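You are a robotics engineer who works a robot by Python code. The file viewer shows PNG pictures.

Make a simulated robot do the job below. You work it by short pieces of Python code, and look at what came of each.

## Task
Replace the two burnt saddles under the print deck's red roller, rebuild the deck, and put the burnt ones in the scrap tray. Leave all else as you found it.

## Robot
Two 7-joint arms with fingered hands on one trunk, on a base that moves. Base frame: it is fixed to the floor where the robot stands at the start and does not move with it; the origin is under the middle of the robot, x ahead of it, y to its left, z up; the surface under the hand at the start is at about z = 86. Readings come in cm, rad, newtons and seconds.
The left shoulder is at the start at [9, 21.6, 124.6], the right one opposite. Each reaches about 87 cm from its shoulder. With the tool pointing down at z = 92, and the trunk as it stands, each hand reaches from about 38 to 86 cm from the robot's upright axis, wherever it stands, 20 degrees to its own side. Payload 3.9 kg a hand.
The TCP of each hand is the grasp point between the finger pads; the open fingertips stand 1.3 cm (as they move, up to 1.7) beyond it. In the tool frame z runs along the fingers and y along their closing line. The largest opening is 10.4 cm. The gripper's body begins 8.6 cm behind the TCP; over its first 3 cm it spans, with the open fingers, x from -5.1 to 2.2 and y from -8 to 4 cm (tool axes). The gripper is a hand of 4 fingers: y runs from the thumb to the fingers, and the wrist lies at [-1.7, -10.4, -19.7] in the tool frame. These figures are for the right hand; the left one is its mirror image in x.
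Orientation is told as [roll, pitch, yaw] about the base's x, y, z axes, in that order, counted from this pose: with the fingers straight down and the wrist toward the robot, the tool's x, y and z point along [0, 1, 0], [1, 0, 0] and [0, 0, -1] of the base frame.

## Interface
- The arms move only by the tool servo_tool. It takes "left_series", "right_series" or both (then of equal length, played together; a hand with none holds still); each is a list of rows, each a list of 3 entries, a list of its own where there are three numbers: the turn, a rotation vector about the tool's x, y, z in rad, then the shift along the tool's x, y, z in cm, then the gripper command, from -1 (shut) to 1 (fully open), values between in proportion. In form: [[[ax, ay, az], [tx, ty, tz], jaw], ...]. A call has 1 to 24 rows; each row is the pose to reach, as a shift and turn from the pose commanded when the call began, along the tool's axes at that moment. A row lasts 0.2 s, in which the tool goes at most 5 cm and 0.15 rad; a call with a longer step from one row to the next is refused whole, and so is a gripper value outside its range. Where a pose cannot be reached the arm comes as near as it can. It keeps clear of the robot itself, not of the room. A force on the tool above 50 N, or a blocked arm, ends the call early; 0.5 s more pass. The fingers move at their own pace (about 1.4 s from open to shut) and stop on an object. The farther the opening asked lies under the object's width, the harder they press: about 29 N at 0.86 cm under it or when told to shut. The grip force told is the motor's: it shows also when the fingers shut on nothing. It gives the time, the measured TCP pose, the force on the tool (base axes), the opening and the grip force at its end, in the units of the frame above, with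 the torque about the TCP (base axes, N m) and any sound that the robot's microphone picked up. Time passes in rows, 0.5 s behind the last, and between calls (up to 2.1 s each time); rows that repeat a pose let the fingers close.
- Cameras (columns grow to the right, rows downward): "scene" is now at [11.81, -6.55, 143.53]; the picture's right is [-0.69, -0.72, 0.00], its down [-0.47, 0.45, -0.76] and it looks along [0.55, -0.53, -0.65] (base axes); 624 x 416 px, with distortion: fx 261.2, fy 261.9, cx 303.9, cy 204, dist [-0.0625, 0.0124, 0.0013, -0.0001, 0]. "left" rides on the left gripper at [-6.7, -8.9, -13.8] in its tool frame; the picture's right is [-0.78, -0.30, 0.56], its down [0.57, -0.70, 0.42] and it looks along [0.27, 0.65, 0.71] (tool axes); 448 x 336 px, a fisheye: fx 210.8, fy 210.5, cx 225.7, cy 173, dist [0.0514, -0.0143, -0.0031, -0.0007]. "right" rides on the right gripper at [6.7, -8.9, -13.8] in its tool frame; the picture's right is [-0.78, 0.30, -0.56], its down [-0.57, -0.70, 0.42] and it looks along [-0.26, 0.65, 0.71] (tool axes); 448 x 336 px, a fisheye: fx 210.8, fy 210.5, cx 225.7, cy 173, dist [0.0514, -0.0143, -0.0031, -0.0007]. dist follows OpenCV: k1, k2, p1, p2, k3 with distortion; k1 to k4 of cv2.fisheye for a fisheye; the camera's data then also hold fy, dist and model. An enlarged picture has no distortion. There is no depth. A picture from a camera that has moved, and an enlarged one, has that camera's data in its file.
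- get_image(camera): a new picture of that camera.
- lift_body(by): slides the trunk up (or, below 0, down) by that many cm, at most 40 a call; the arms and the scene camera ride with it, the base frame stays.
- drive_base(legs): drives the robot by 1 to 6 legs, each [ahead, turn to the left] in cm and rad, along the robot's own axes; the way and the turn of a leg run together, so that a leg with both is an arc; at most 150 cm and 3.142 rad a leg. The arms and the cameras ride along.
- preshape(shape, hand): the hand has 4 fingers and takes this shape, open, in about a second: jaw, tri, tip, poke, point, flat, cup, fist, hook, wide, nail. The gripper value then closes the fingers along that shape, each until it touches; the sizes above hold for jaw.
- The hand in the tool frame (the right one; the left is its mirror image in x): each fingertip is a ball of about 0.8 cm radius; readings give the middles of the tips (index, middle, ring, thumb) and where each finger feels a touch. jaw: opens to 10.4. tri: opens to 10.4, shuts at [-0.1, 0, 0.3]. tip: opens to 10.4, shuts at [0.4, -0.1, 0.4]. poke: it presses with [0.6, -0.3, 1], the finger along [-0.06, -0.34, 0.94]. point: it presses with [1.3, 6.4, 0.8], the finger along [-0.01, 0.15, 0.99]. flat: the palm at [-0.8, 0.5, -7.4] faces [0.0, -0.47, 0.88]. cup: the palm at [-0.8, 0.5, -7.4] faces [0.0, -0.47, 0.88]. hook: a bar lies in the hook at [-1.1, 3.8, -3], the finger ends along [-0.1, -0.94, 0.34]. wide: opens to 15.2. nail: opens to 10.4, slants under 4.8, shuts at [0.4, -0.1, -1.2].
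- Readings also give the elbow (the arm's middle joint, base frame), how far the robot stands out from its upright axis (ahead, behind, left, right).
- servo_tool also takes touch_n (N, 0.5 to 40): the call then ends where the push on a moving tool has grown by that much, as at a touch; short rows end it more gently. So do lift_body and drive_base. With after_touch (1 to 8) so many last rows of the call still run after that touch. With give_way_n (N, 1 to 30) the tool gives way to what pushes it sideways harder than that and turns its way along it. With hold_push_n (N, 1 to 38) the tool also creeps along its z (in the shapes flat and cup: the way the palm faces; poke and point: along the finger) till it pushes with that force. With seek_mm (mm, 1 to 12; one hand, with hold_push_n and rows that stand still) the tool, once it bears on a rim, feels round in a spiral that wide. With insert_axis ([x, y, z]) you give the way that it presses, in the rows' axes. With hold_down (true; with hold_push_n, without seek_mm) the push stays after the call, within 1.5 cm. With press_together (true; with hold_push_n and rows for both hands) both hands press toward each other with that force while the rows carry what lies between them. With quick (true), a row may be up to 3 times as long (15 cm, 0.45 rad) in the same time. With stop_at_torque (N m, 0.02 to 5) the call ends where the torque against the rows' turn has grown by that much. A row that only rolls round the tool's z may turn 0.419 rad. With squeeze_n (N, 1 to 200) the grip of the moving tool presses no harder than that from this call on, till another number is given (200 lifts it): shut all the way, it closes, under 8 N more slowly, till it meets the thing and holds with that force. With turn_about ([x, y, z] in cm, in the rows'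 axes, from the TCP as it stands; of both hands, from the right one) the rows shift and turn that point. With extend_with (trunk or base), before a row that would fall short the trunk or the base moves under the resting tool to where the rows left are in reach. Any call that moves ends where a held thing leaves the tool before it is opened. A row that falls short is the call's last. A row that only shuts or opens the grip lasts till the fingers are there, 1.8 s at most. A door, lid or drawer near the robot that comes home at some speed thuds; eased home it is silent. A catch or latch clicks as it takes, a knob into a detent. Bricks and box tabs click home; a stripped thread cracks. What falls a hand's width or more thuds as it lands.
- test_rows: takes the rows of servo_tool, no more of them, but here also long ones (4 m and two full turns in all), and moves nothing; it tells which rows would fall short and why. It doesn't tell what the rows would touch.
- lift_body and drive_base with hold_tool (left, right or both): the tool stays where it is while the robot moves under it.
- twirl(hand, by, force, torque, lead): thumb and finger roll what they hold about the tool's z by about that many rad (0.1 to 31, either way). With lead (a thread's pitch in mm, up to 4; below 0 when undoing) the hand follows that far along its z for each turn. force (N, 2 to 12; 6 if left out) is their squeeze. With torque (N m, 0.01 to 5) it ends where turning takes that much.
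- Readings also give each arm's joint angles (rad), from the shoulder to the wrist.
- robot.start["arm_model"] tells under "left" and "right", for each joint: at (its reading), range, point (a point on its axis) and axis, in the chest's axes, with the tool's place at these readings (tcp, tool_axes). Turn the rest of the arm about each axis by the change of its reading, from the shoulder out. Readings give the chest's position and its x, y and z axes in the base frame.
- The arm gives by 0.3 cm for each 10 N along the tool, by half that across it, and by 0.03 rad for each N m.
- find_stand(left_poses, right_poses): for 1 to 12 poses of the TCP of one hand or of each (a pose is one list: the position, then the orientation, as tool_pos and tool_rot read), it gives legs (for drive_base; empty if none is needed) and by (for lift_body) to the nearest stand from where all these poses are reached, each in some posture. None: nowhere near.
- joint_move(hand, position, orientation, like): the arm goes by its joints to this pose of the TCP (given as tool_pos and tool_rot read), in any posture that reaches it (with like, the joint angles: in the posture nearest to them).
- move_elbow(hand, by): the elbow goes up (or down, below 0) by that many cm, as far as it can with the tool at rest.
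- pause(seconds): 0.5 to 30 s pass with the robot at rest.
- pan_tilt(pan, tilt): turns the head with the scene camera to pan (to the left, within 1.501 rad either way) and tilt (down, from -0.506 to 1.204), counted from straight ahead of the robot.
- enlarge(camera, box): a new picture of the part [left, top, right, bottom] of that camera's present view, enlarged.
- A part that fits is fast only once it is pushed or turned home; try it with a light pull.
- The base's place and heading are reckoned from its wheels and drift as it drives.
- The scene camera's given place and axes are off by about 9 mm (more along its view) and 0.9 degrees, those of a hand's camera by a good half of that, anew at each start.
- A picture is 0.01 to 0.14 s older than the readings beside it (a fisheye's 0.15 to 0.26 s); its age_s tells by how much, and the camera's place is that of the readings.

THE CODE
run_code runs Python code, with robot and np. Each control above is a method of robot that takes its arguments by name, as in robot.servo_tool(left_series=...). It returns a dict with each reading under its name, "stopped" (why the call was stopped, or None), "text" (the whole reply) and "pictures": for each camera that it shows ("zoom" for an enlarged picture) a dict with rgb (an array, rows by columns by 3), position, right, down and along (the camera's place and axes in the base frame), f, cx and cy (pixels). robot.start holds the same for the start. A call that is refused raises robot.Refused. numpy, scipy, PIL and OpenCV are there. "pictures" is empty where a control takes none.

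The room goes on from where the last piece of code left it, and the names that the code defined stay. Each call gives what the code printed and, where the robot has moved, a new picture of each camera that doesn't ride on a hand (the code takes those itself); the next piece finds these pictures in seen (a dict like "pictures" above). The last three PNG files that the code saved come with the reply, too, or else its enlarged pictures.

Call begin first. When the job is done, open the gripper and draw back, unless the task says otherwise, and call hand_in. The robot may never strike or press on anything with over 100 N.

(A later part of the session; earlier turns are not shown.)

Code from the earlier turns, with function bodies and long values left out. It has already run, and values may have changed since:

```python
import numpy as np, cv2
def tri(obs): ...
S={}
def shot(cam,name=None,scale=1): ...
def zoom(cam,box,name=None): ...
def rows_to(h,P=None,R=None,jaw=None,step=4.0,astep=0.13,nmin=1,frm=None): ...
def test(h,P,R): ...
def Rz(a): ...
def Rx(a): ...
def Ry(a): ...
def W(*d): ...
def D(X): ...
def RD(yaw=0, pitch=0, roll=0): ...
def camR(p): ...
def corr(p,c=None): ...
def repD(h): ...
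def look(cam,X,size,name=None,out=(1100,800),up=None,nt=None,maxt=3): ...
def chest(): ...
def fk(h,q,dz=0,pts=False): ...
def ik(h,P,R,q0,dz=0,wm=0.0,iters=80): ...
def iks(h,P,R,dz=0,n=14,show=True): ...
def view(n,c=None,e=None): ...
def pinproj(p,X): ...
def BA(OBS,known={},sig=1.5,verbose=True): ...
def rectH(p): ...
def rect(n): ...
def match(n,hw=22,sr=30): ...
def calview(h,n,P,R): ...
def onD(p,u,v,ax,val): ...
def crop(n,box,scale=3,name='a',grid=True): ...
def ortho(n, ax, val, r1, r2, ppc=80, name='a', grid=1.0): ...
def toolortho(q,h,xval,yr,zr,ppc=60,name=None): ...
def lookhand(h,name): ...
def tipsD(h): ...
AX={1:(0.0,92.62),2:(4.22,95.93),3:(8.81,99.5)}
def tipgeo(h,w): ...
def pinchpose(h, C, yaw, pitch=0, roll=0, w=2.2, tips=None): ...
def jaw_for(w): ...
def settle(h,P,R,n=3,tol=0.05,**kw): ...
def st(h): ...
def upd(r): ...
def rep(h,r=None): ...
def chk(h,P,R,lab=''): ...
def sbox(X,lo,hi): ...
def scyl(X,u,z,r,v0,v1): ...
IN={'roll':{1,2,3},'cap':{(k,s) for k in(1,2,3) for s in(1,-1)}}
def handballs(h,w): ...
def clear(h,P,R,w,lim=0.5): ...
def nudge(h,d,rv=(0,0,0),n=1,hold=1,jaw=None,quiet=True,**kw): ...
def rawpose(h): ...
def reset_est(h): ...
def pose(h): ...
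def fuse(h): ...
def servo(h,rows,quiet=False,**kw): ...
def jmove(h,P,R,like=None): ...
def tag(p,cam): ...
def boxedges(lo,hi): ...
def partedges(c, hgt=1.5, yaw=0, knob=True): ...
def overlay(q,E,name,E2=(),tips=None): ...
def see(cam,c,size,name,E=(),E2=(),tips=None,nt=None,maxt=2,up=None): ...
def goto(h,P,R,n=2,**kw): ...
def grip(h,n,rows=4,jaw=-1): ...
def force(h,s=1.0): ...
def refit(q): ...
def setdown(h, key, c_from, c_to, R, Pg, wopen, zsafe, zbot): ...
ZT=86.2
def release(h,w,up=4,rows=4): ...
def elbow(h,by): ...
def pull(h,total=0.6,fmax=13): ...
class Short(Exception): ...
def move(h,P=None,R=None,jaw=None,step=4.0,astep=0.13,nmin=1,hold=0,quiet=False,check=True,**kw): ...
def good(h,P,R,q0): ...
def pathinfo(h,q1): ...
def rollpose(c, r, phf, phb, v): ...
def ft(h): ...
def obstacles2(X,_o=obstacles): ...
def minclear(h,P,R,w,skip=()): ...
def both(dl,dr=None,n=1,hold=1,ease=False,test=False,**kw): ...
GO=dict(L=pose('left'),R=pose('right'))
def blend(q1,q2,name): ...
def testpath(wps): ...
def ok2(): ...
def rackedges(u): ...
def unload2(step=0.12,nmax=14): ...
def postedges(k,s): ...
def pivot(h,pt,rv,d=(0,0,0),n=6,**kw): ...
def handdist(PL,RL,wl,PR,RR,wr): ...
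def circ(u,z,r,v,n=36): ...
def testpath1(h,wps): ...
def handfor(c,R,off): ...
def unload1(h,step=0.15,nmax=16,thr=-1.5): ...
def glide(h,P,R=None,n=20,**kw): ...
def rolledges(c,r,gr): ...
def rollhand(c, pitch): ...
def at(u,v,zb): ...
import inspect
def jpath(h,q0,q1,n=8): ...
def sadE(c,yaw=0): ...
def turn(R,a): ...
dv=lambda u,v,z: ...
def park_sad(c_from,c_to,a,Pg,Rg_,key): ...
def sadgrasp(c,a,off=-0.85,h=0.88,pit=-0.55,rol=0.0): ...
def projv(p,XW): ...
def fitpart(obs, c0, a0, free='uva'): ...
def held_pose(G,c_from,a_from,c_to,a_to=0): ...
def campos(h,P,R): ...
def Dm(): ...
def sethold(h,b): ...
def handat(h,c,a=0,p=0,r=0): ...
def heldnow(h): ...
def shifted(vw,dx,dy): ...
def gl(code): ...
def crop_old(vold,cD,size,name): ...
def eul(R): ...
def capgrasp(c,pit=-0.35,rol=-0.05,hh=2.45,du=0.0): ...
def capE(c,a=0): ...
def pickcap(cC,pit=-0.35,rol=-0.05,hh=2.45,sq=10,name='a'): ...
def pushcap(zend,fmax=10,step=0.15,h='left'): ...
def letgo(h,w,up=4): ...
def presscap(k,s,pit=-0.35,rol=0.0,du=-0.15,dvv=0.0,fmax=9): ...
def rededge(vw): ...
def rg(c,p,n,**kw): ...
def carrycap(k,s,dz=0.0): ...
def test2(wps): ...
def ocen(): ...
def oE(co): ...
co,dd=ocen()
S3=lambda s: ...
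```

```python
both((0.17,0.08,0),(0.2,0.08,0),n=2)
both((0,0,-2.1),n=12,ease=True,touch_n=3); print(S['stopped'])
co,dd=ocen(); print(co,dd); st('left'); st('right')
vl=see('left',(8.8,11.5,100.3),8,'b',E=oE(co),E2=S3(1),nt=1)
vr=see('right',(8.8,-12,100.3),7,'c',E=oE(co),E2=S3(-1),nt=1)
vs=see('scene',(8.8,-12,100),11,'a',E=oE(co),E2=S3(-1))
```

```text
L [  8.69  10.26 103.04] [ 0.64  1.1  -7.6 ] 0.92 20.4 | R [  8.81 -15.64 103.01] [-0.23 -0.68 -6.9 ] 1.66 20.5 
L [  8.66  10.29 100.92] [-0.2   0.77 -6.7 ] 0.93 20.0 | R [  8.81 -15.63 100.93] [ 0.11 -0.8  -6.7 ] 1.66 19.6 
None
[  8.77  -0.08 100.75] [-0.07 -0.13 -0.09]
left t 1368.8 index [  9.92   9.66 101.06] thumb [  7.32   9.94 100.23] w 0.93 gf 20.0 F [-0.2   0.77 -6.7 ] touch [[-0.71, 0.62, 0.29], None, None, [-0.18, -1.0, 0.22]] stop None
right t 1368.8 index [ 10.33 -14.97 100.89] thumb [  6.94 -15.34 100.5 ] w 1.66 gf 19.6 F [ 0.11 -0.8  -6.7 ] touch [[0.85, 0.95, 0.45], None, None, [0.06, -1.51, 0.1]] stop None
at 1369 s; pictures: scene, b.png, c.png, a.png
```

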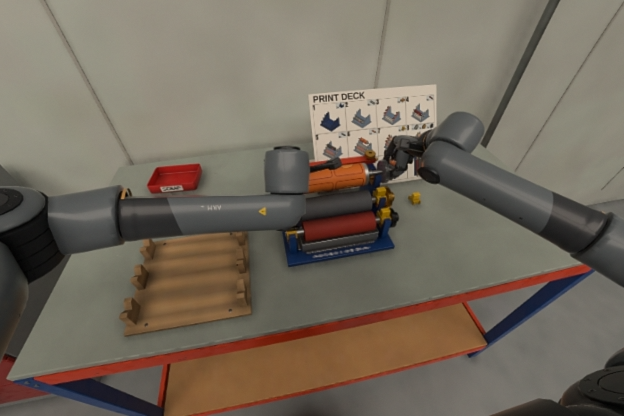

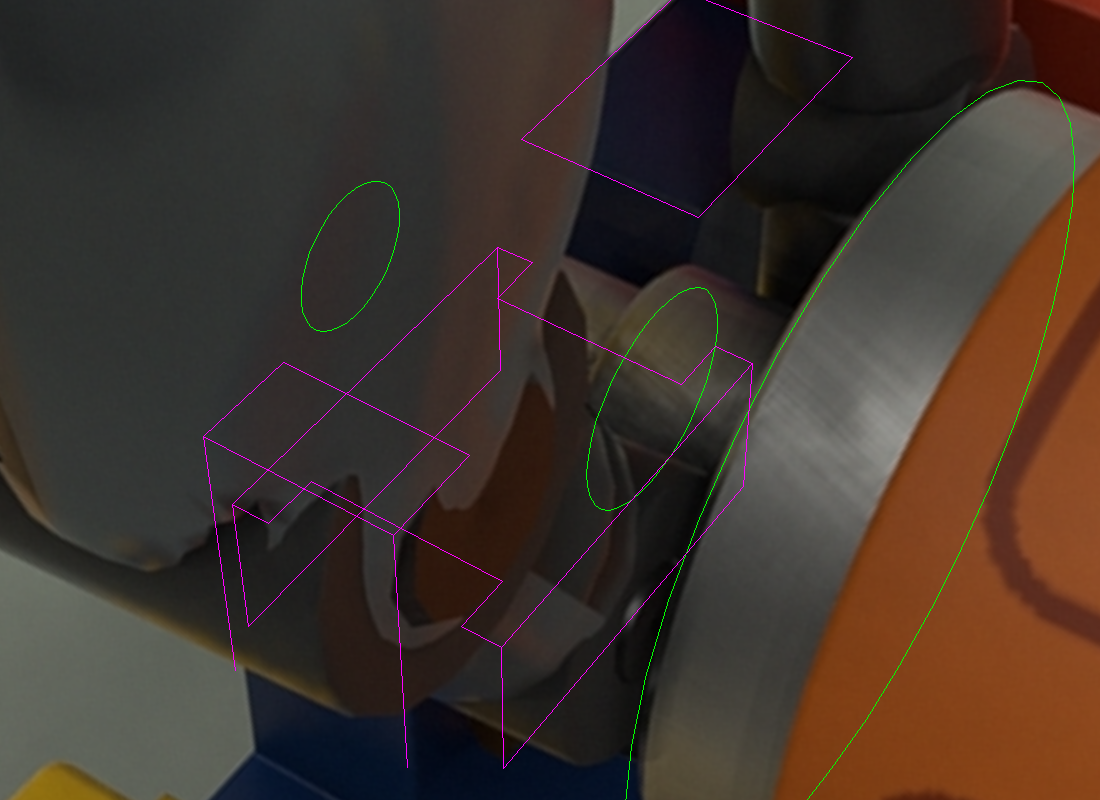

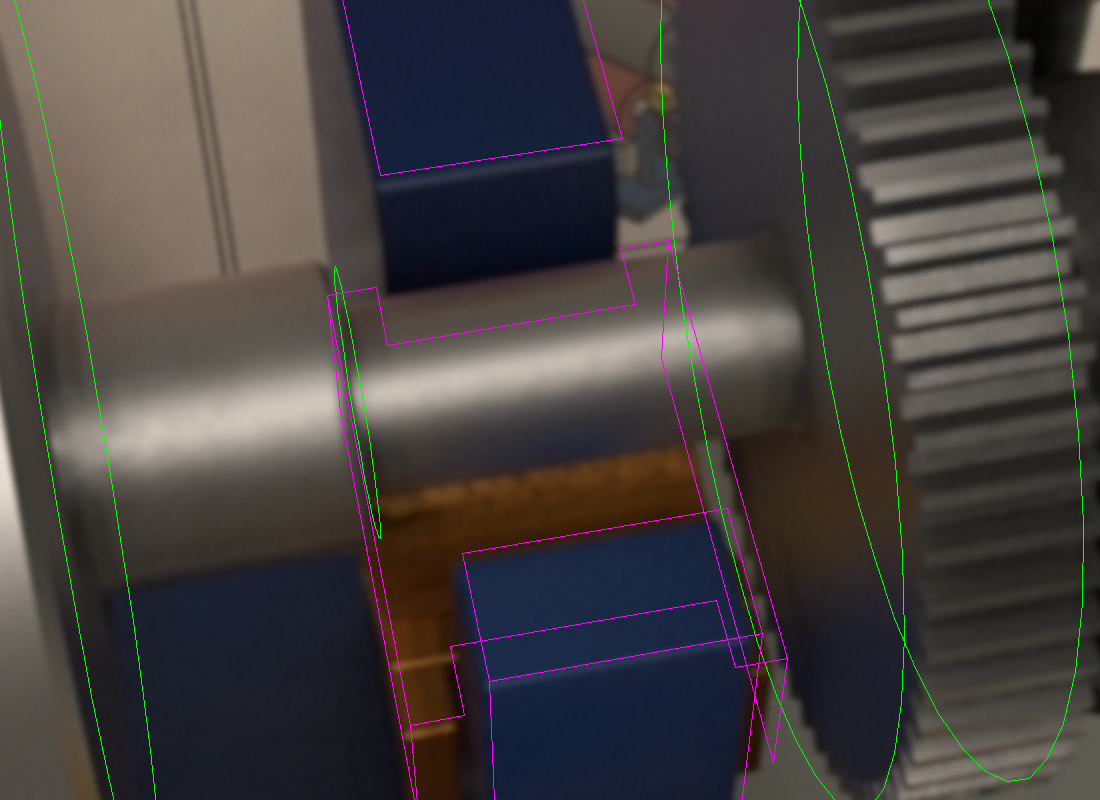

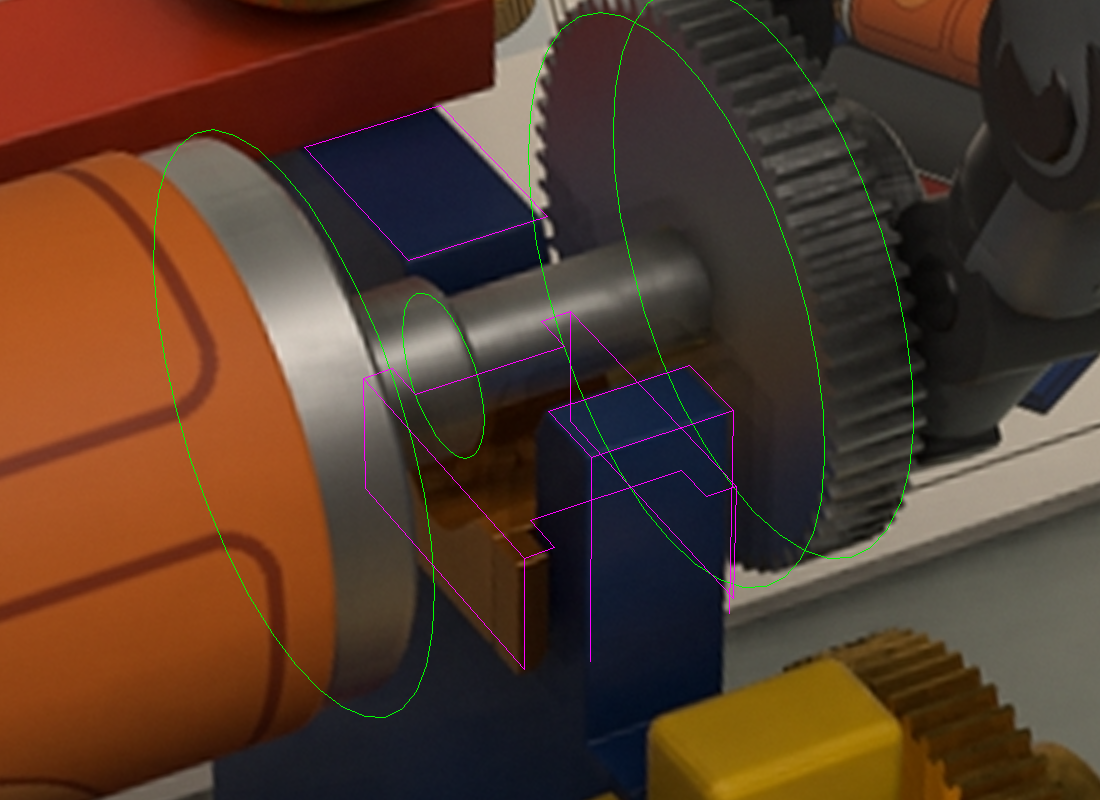

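```python
both((0.02,0.08,0),(0,0.07,0),n=2)
both((0,0,-0.8),n=8,ease=True,touch_n=3); print(S['stopped'])
co,dd=ocen(); print(co,dd)
vr=see('right',(8.8,-12,100.3),7,'b',E=oE(co),E2=S3(-1),nt=1)
unload2(); st('left'); st('right')
co=np.array((8.81,0,99.5))
vr=see('right',(8.8,-12,100),7,'c',E=oE(co),E2=S3(-1),nt=1)
vs=see('scene',(8.8,-12,100),11,'a',E=oE(co),E2=S3(-1))
```

```text
L [  8.67  10.38 100.91] [-0.24  0.14 -7.6 ] 0.93 19.7 | R [  8.83 -15.56 100.9 ] [-0.64 -1.51 -7.  ] 1.66 20.8 
L [  8.69  10.39 100.14] [ 0.76  1.44 -7.9 ] 0.93 20.7 | R [  8.85 -15.56 100.1 ] [ 0.04 -1.33 -7.7 ] 1.66 19.6 
None
[ 8.81  0.01 99.94] [-0.08 -0.09 -0.05]
L [  8.69  10.39 100.04] [-1.04  0.04 -7.1 ] 0.93 20.1 | R [  8.85 -15.57 100.02] [ 0.61  0.06 -8.4 ] 1.66 20.1 
L [ 8.71 10.36 99.92] [ 0.43  2.29 -7.5 ] 0.93 20.0 | R [  8.86 -15.57  99.94] [-0.48 -2.09 -6.6 ] 1.66 19.7 
L [ 8.7  10.37 99.78] [ 0.12  1.89 -6.9 ] 0.93 20.2 | R [  8.84 -15.58  99.83] [ 0.32 -2.4  -7.6 ] 1.66 19.8 
L [ 8.69 10.4  99.63] [-1.    0.25 -8.1 ] 0.93 19.9 | R [  8.83 -15.55  99.71] [ 0.82 -1.95 -7.3 ] 1.66 19.9 
L [ 8.71 10.4  99.51] [-0.04  1.33 -6.5 ] 0.93 20.4 | R [  8.83 -15.56  99.6 ] [ 0.13 -2.86 -7.4 ] 1.66 19.5 
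L [ 8.72 10.4  99.41] [ 1.    1.71 -5.8 ] 0.93 19.6 | R [  8.84 -15.55  99.47] [ 0.9  -2.24 -6.4 ] 1.63 20.1 
L [ 8.73 10.4  99.32] [ 1.73  1.28 -4.  ] 0.93 19.9 | R [  8.84 -15.55  99.37] [ 2.06 -3.49 -5.6 ] 1.63 19.9 
L [ 8.73 10.4  99.24] [ 2.49  2.72 -2.2 ] 0.93 20.1 | R [  8.84 -15.57  99.27] [ 1.53 -1.87 -4.8 ] 1.63 20.1 
L [ 8.73 10.39 99.16] [ 3.55  1.04 -1.4 ] 0.93 20.1 | R [  8.84 -15.59  99.18] [ 2.48 -0.79 -2.9 ] 1.61 19.8 
L [ 8.73 10.39 99.09] [2.47 0.44 0.4 ] 0.94 19.9 | R [  8.83 -15.58  99.12] [ 2.68 -1.16 -1.7 ] 1.61 19.9 
L [ 8.72 10.39 99.13] [ 3.97  0.63 -0.6 ] 0.94 20.1 | R [  8.81 -15.57  99.07] [ 2.33 -1.77  1.7 ] 1.64 20.1 
left t 1382.2 index [ 9.98  9.85 99.2 ] thumb [ 7.5  10.05 98.59] w 0.94 gf 20.1 F [ 3.97  0.63 -0.6 ] touch [[-0.72, 0.83, 0.4], None, None, [-0.19, -0.92, 0.18]] stop None
right t 1382.2 index [ 10.47 -14.96  98.98] thumb [  7.08 -15.26  98.61] w 1.64 gf 20.1 F [ 2.33 -1.77  1.7 ] touch [[0.84, 1.06, 0.37], None, None, [0.14, -1.34, 0.18]] stop None
at 1382 s; pictures: scene, b.png, c.png, a.png
```

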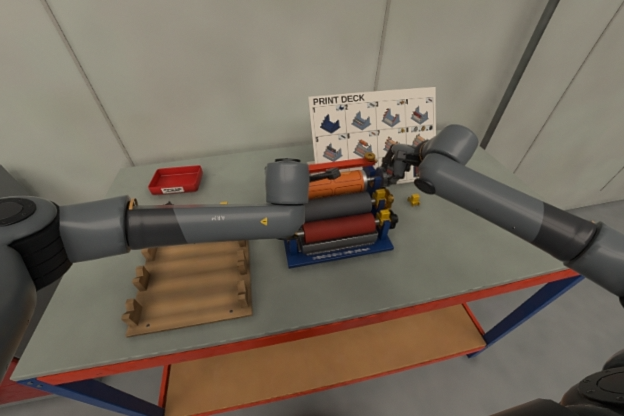

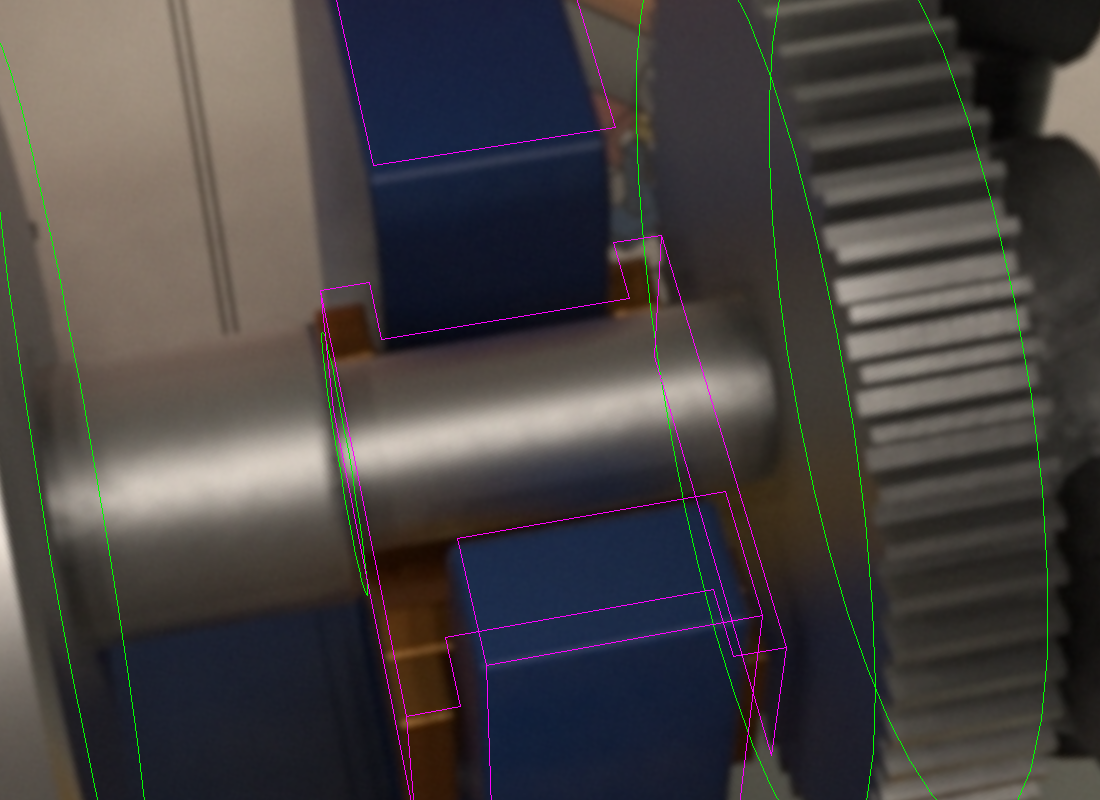

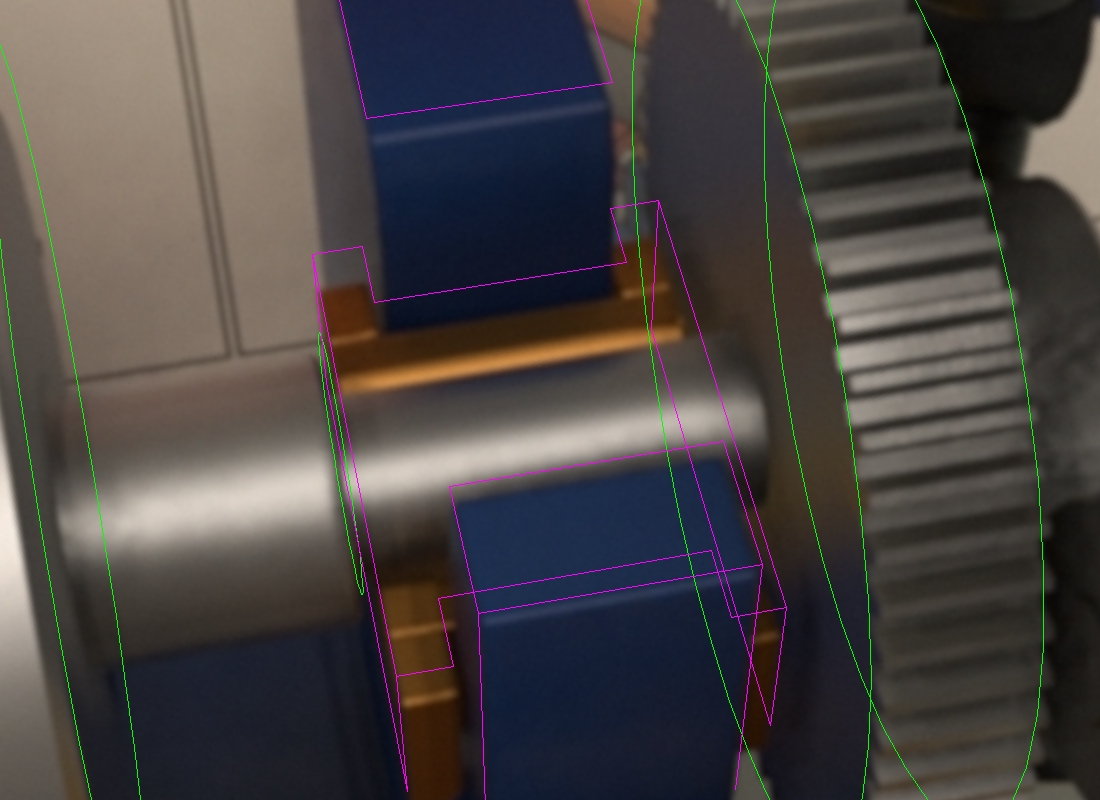

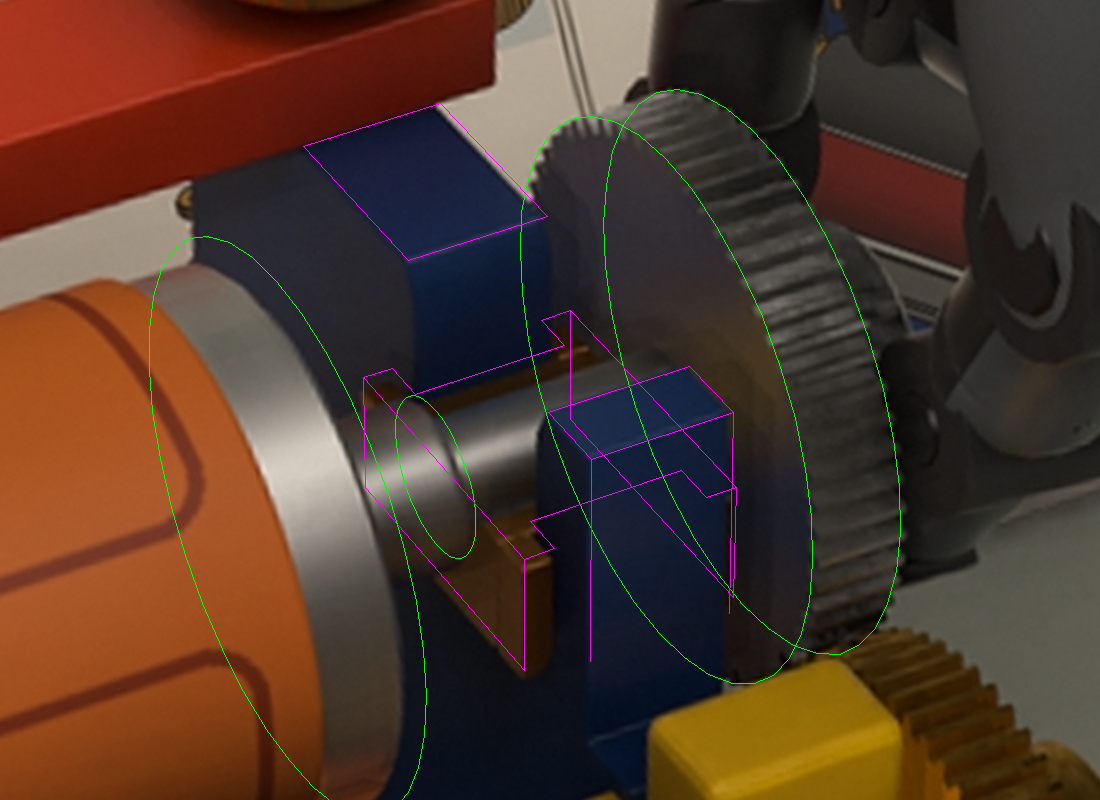

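```python
both((0.12,0.0,0.1),(0.1,0,0.1),n=1)
servo('right',[[[0,0,0],[0,0,0],jaw_for(3.4)]]*5,quiet=True); st('right')
servo('left',[[[0,0,0],[0,0,0],jaw_for(2.3)]]*5,quiet=True); st('left')
upd(robot.pause(seconds=0.5)); reset_est('left'); reset_est('right')
nudge('right',(0,-0.3,0),n=1,hold=0); nudge('right',(0,0,5),n=7,touch_n=4); st('right')
nudge('left',(0,0.03,5),n=10,touch_n=4); st('left')
IN['roll'].add(3)
move('left',W(4,30,110),RD(0.1,-0.15,0)); move('right',W(4,-28,108),RD(-0.1,-0.15,0)); print(S['left_joint angles'],S['right_joint angles'])
va=see('scene',(8.8,11.5,100),7,'a',E=oE(co),E2=S3(1))
vs=see('scene',(8.8,-12,100),11,'b',E=oE(co),E2=S3(-1))
vc=see('scene',(5,-1,96),38,'c')
```

```text
L [ 8.81 10.38 99.23] [ 1.74  0.87 -1.3 ] 0.94 20.5 | R [  8.88 -15.57  99.2 ] [ 0.87 -1.32 -1.8 ] 1.64 20.1 
right t 1386.6 index [ 11.17 -15.02  99.33] thumb [  6.58 -15.07  98.71] w 3.4 gf 1.2 F [-0.65 -0.27 -0.2 ] touch [None, None, None, [0.82, -2.56, 0.37]] stop None
left t 1390.5 index [10.71  9.94 99.53] thumb [ 6.9   9.88 98.43] w 2.21 gf 0.1 F [-0.02  1.24  0.4 ] touch [None, None, None, [-0.78, -2.3, 0.24]] stop None
right t 1394.9 index [ 11.49 -15.27 104.02] thumb [  6.4  -15.41 103.3 ] w 3.13 gf 0.0 F [-0.7  -0.08  0.3 ] touch None stop None
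left t 1397.5 index [ 10.7    9.97 104.44] thumb [  7.01   9.95 103.42] w 2.25 gf 0.1 F [-0.31 -0.39  0.1 ] touch None stop None
left t 1399.2 D [  4.01  29.98 109.92] F [ 0.06 -0.61  0.3 ] w 2.25 gf 0.0 touch None stop None
right t 1400.6 D [  3.99 -28.   107.9 ] F [ 0.83 -0.4  -0.4 ] w 3.13 gf 0.0 touch None stop None
[1.492, 1.25, -1.417, 2.192, 0.873, -1.246, 1.531] [-0.009, 1.639, 0.0, 1.951, 1.173, -0.853, 0.691]
at 1401 s; pictures: scene, a.png, b.png, c.png
```

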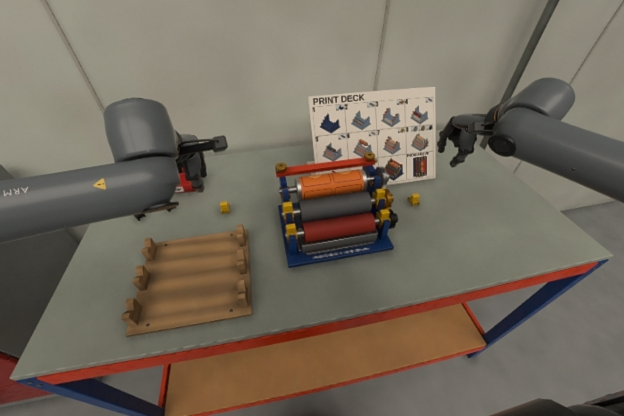

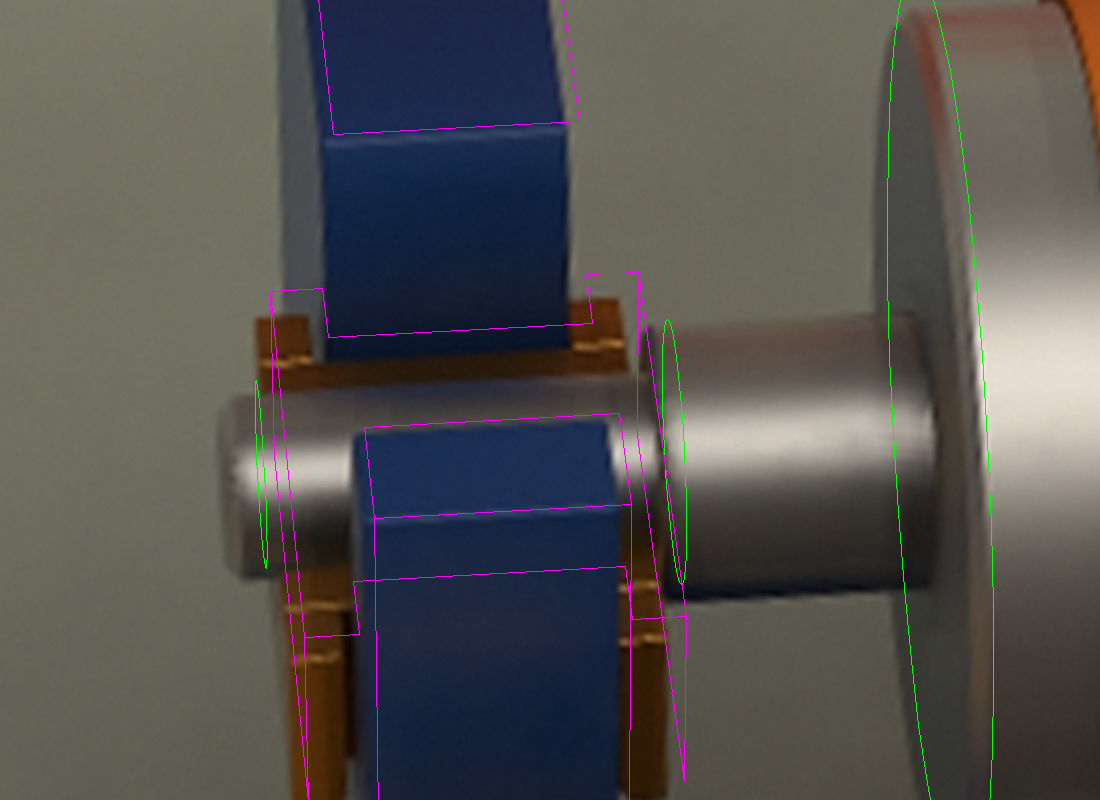

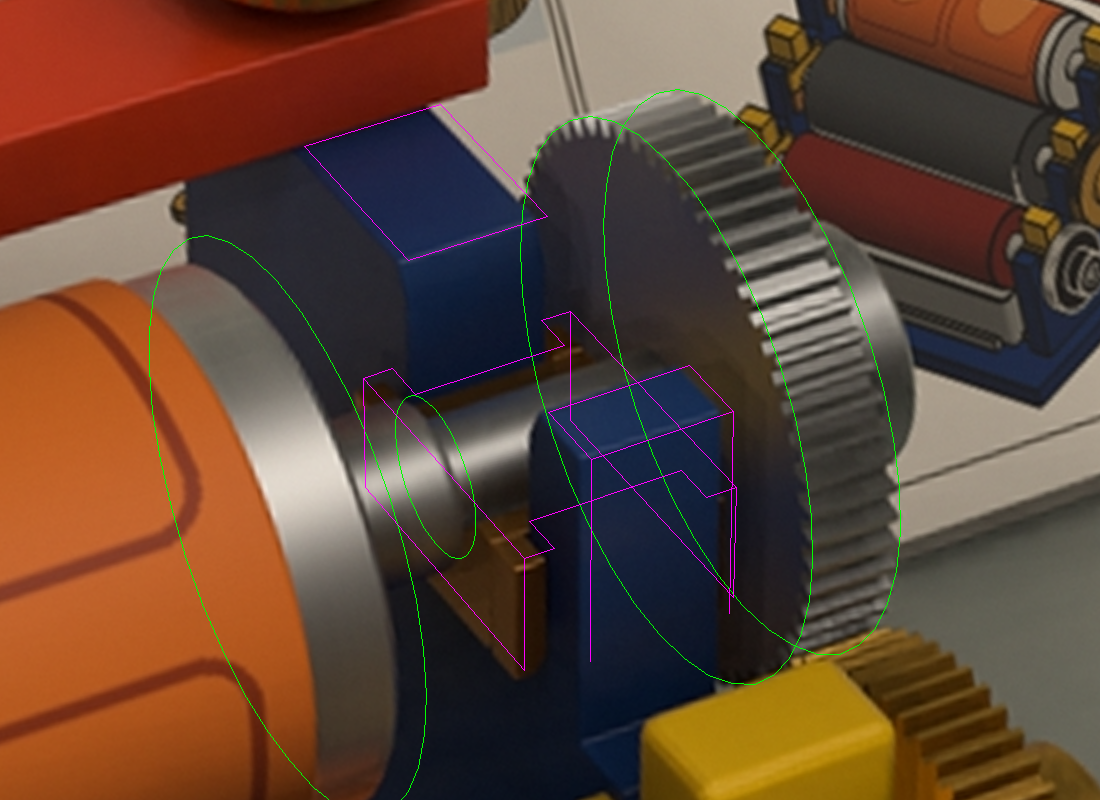

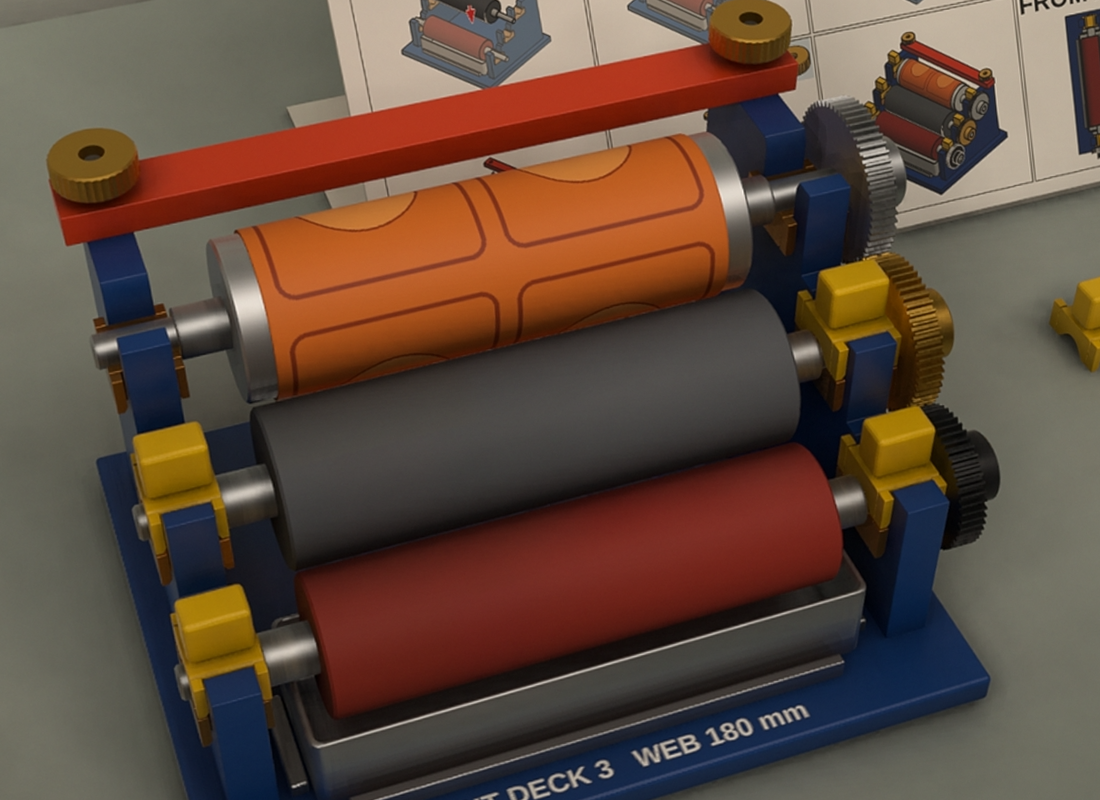

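```python
for pit,rol,hh in ((-0.32,-0.14,2.55),(-0.4,-0.14,2.55),(-0.25,-0.14,2.55)):
    Px,Rx_=capgrasp((8.81,11.98,99.6),pit,rol,hh)
    print(pit,rol,end=''); clear('left',Px,Rx_,2.0,lim=0.9); clear('left',Px,Rx_,2.5,lim=0.9)
cC=(19,30,ZT); Pc_,Rc_=capgrasp(cC,-0.35,-0.14,2.55)
iks('left',Pc_,Rc_); iks('left',*capgrasp((8.81,11.98,99.6),-0.35,-0.14,2.55))
vs=see('scene',np.array(cC)+(0,0,1.5),9,'b',E=capE(cC))
vl=see('left',np.array(cC)+(0,0,1.5),9,'a',E=capE(cC),nt=1)
```

```text
-0.32 -0.14  clear [(0.36, 'roller3', 'index')]
  clear [(0.15, 'roller3', 'index')]
-0.4 -0.14  clear [(0.35, 'roller3', 'index')]
  clear [(0.14, 'roller3', 'index')]
-0.25 -0.14  clear [(0.36, 'roller3', 'index')]
  clear [(0.15, 'roller3', 'index')]
   [ 0.92  0.41 -0.4   0.89  1.4  -1.06 -1.36] margin 0.81 elbow [-22.96  45.88 108.68]
   [ 1.11  0.56 -1.3   0.5  -0.58  0.87  1.23] margin 0.47 elbow [-21.32  47.41 113.02]
   [ 1.42 -0.09  2.19  0.8   2.45  1.32  0.81] margin 0.31 elbow [-19.73  32.71 115.5 ]
   [ 1.55  0.44 -2.32  0.51 -2.65 -0.85 -1.97] margin 0.21 elbow [-18.19  41.98 121.97]
   [ 1.01  0.61 -0.85  1.66  1.2  -0.89 -0.41] margin 0.85 elbow [-22.69  49.87 112.07]
   [ 1.78  0.79 -2.04  1.5   0.07  0.22  1.41] margin 0.52 elbow [-20.82  48.55 131.78]
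   [ 2.17  0.49 -2.36  1.34 -2.43 -0.39 -1.89] margin 0.21 elbow [-22.38  37.86 139.95]
at 1401 s; pictures: b.png, a.png
```

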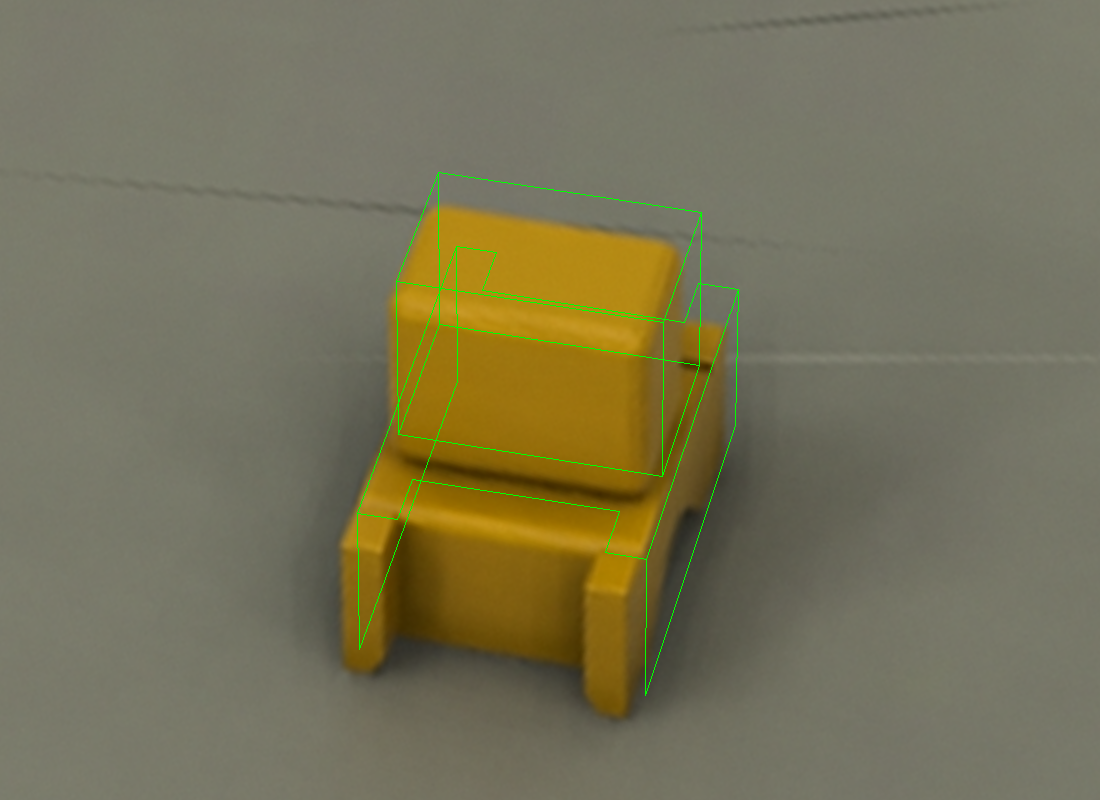

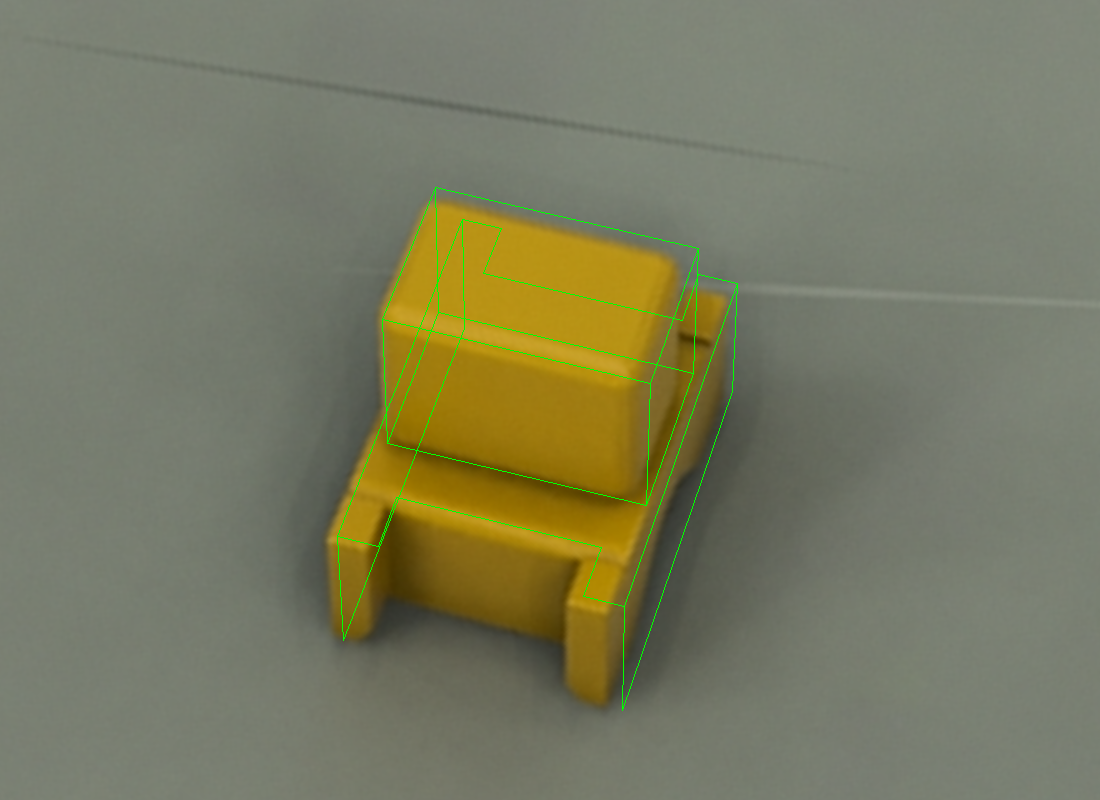

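```python
cC=(18.95,30.07,ZT); Pc_,Rc_=capgrasp(cC,-0.35,-0.14,2.55)
try:
    move('left',Pc_+dv(-4,2,16),Rc_,jaw=jaw_for(3.0)); print(S['left_joint angles'])
    move('left',Pc_+dv(0,0,4.5),Rc_); goto('left',Pc_+dv(0,0,2.4),Rc_); print(S['left_joint angles'],D(S['left_elbow'])); st('left')
    va=see('left',np.array(cC)+(0,0,2.2),9,'a',E=capE(cC),tips='left',nt=1)
    vs=see('scene',np.array(cC)+(0,0,2.2),9,'b',E=capE(cC),tips='left')
except Exception as e: print('ERR',e)
```

```text
left t 1403.6 D [ 15.13  32.32 105.12] F [-0.19 -0.05  0.  ] w 2.83 gf 0.0 touch None stop None
[1.319, 1.056, -1.192, 1.4, 2.149, -0.78, -1.091]
left t 1405.4 D [19.26 30.21 93.72] F [ 0.22 -0.46  1.4 ] w 2.83 gf 0.0 touch None stop None
[1.194, 0.696, -1.155, 0.93, 2.171, -0.778, -1.41] [-21.09  50.41 117.44]
left t 1408.2 index [18.94 27.92 91.46] thumb [18.88 32.41 90.74] w 2.83 gf 0.0 F [0.17 0.15 0.7 ] touch None stop None
at 1408 s; pictures: scene, a.png, b.png
```

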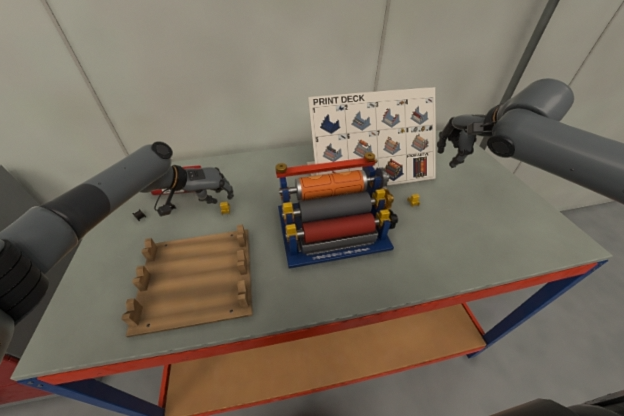

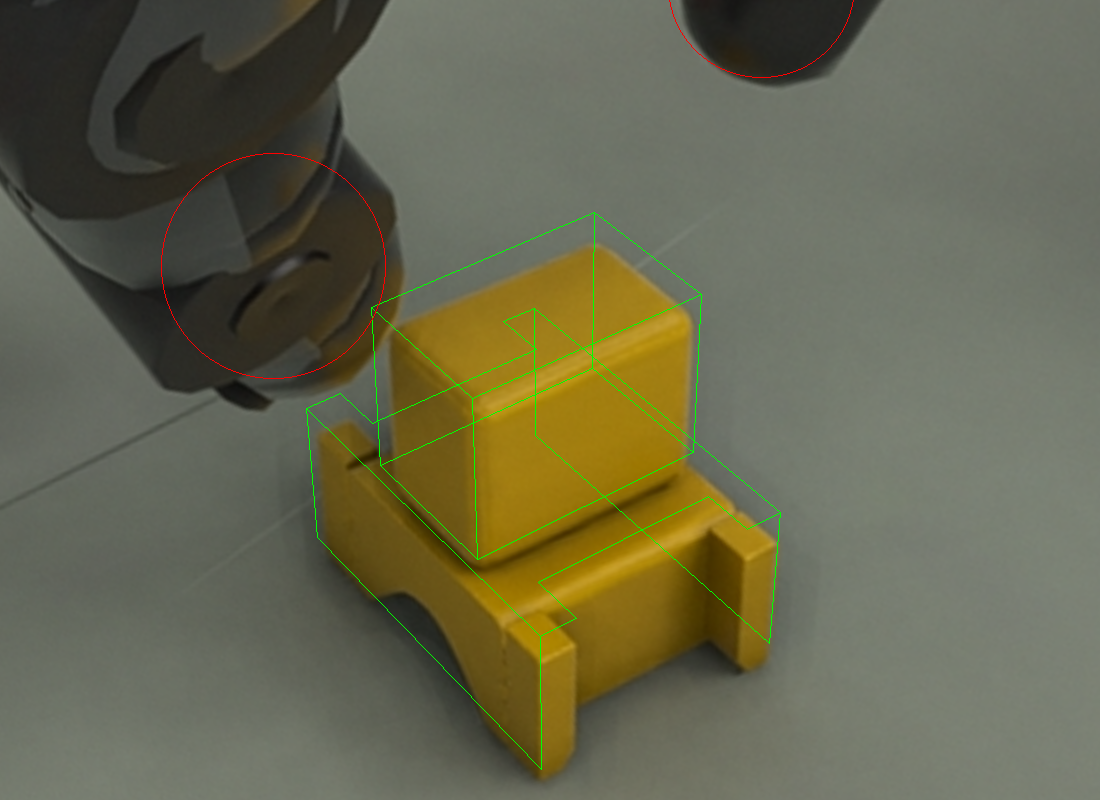

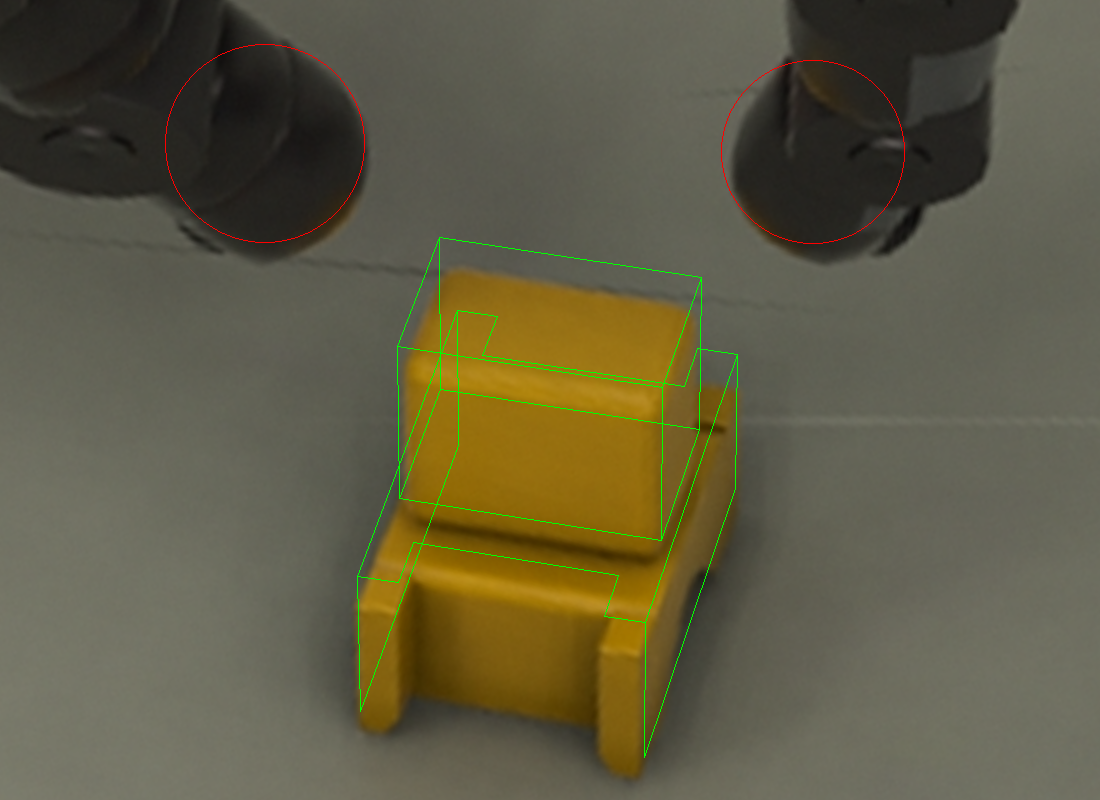

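```python
cC=(18.88,30.1,ZT)
va=pickcap(cC,-0.35,-0.14,2.55)
u_,z_=AX[3]
c,e=heldnow('left'); sethold('left',dict(u=c[0]+0.18,v=c[1],z=c[2]-0.2,a=-0.04,p=-0.01,r=0))
nudge('left',(-6,0,z_+6.5-c[2]),n=7)
Ph,Rh=handat('left',(u_-1.5,11.98,z_+6.0)); move('left',Ph,Rh,step=2.5)
Ph,Rh=handat('left',(u_-0.2,11.98,z_+2.3)); move('left',Ph+dv(0,0,1.5),Rh,step=2); goto('left',Ph,Rh); st('left'); print(eul(Rh),S['left_joint angles'])
c,e=heldnow('left')
try:
    move('right',W(3,-16,110),RD(0.7,0,0.2)); move('right',W(4,-8,109),RD(1.1,0,0.3)); print(S['right_joint angles'])
except Exception as ex_: print('ERR',str(ex_)[:300])
va=see('left',c+(0,0,0.3),8,'a',E=capE(c),E2=postedges(3,1),nt=1)
vs=see('scene',c+(0,0,0.3),8,'b',E=capE(c),E2=postedges(3,1))
vb=see('right',c+(0,0,0.3),8,'c',E=capE(c),E2=postedges(3,1),nt=1)
```

```text
[19.14 30.24 89.21] [-0.59  0.67  0.3 ] [-0.01  0.01  0.02] 2.83 0.1 
left t 1413.2 index [18.83 28.45 89.  ] thumb [18.99 31.81 88.68] w 1.81 gf 10.2 F [ 0.78 -0.21  0.5 ] touch [[-0.57, 1.13, 0.31], None, None, [-0.11, -1.06, 0.33]] stop None
left t 1414.5 index [18.85 28.46 90.48] thumb [18.92 31.88 90.01] w 1.7 gf 9.4 F [ 0.66 -0.14  0.6 ] touch [[-0.66, 1.18, 0.27], None, None, [-0.12, -1.1, 0.4]] stop None
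left t 1418.6 D [  7.4  12.1 108.6] F [ 0.27 -0.65  0.8 ] w 1.7 gf 9.6 touch [[-0.76, 1.18, 0.29], None, None, [-0.24, -1.06, 0.41]] stop None
left t 1419.5 D [  8.76  12.11 106.53] F [-0.42  0.41 -0.1 ] w 1.7 gf 9.7 touch [[-0.76, 1.13, 0.31], None, None, [-0.15, -1.13, 0.32]] stop None
left t 1420.9 index [  8.46  10.31 104.83] thumb [  8.39  13.73 104.35] w 1.7 gf 9.7 F [ 0.39  0.1  -0.5 ] touch [[-0.73, 1.04, 0.31], None, None, [-0.17, -1.13, 0.42]] stop None
[-1.32 -0.35 -0.15] [1.635, 0.876, -1.595, 1.738, 1.56, -0.384, -0.141]
right t 1422.9 D [  2.87 -16.04 109.99] F [0.21 0.37 0.2 ] w 3.13 gf 0.1 touch None stop None
right t 1424.3 D [  4.1   -7.88 109.02] F [-0.41 -0.42 -0.1 ] w 3.13 gf 0.0 touch None stop None
[0.628, 1.164, -0.22, 1.676, 1.939, -1.302, -0.569]
at 1424 s; pictures: scene, a.png, b.png, c.png
```

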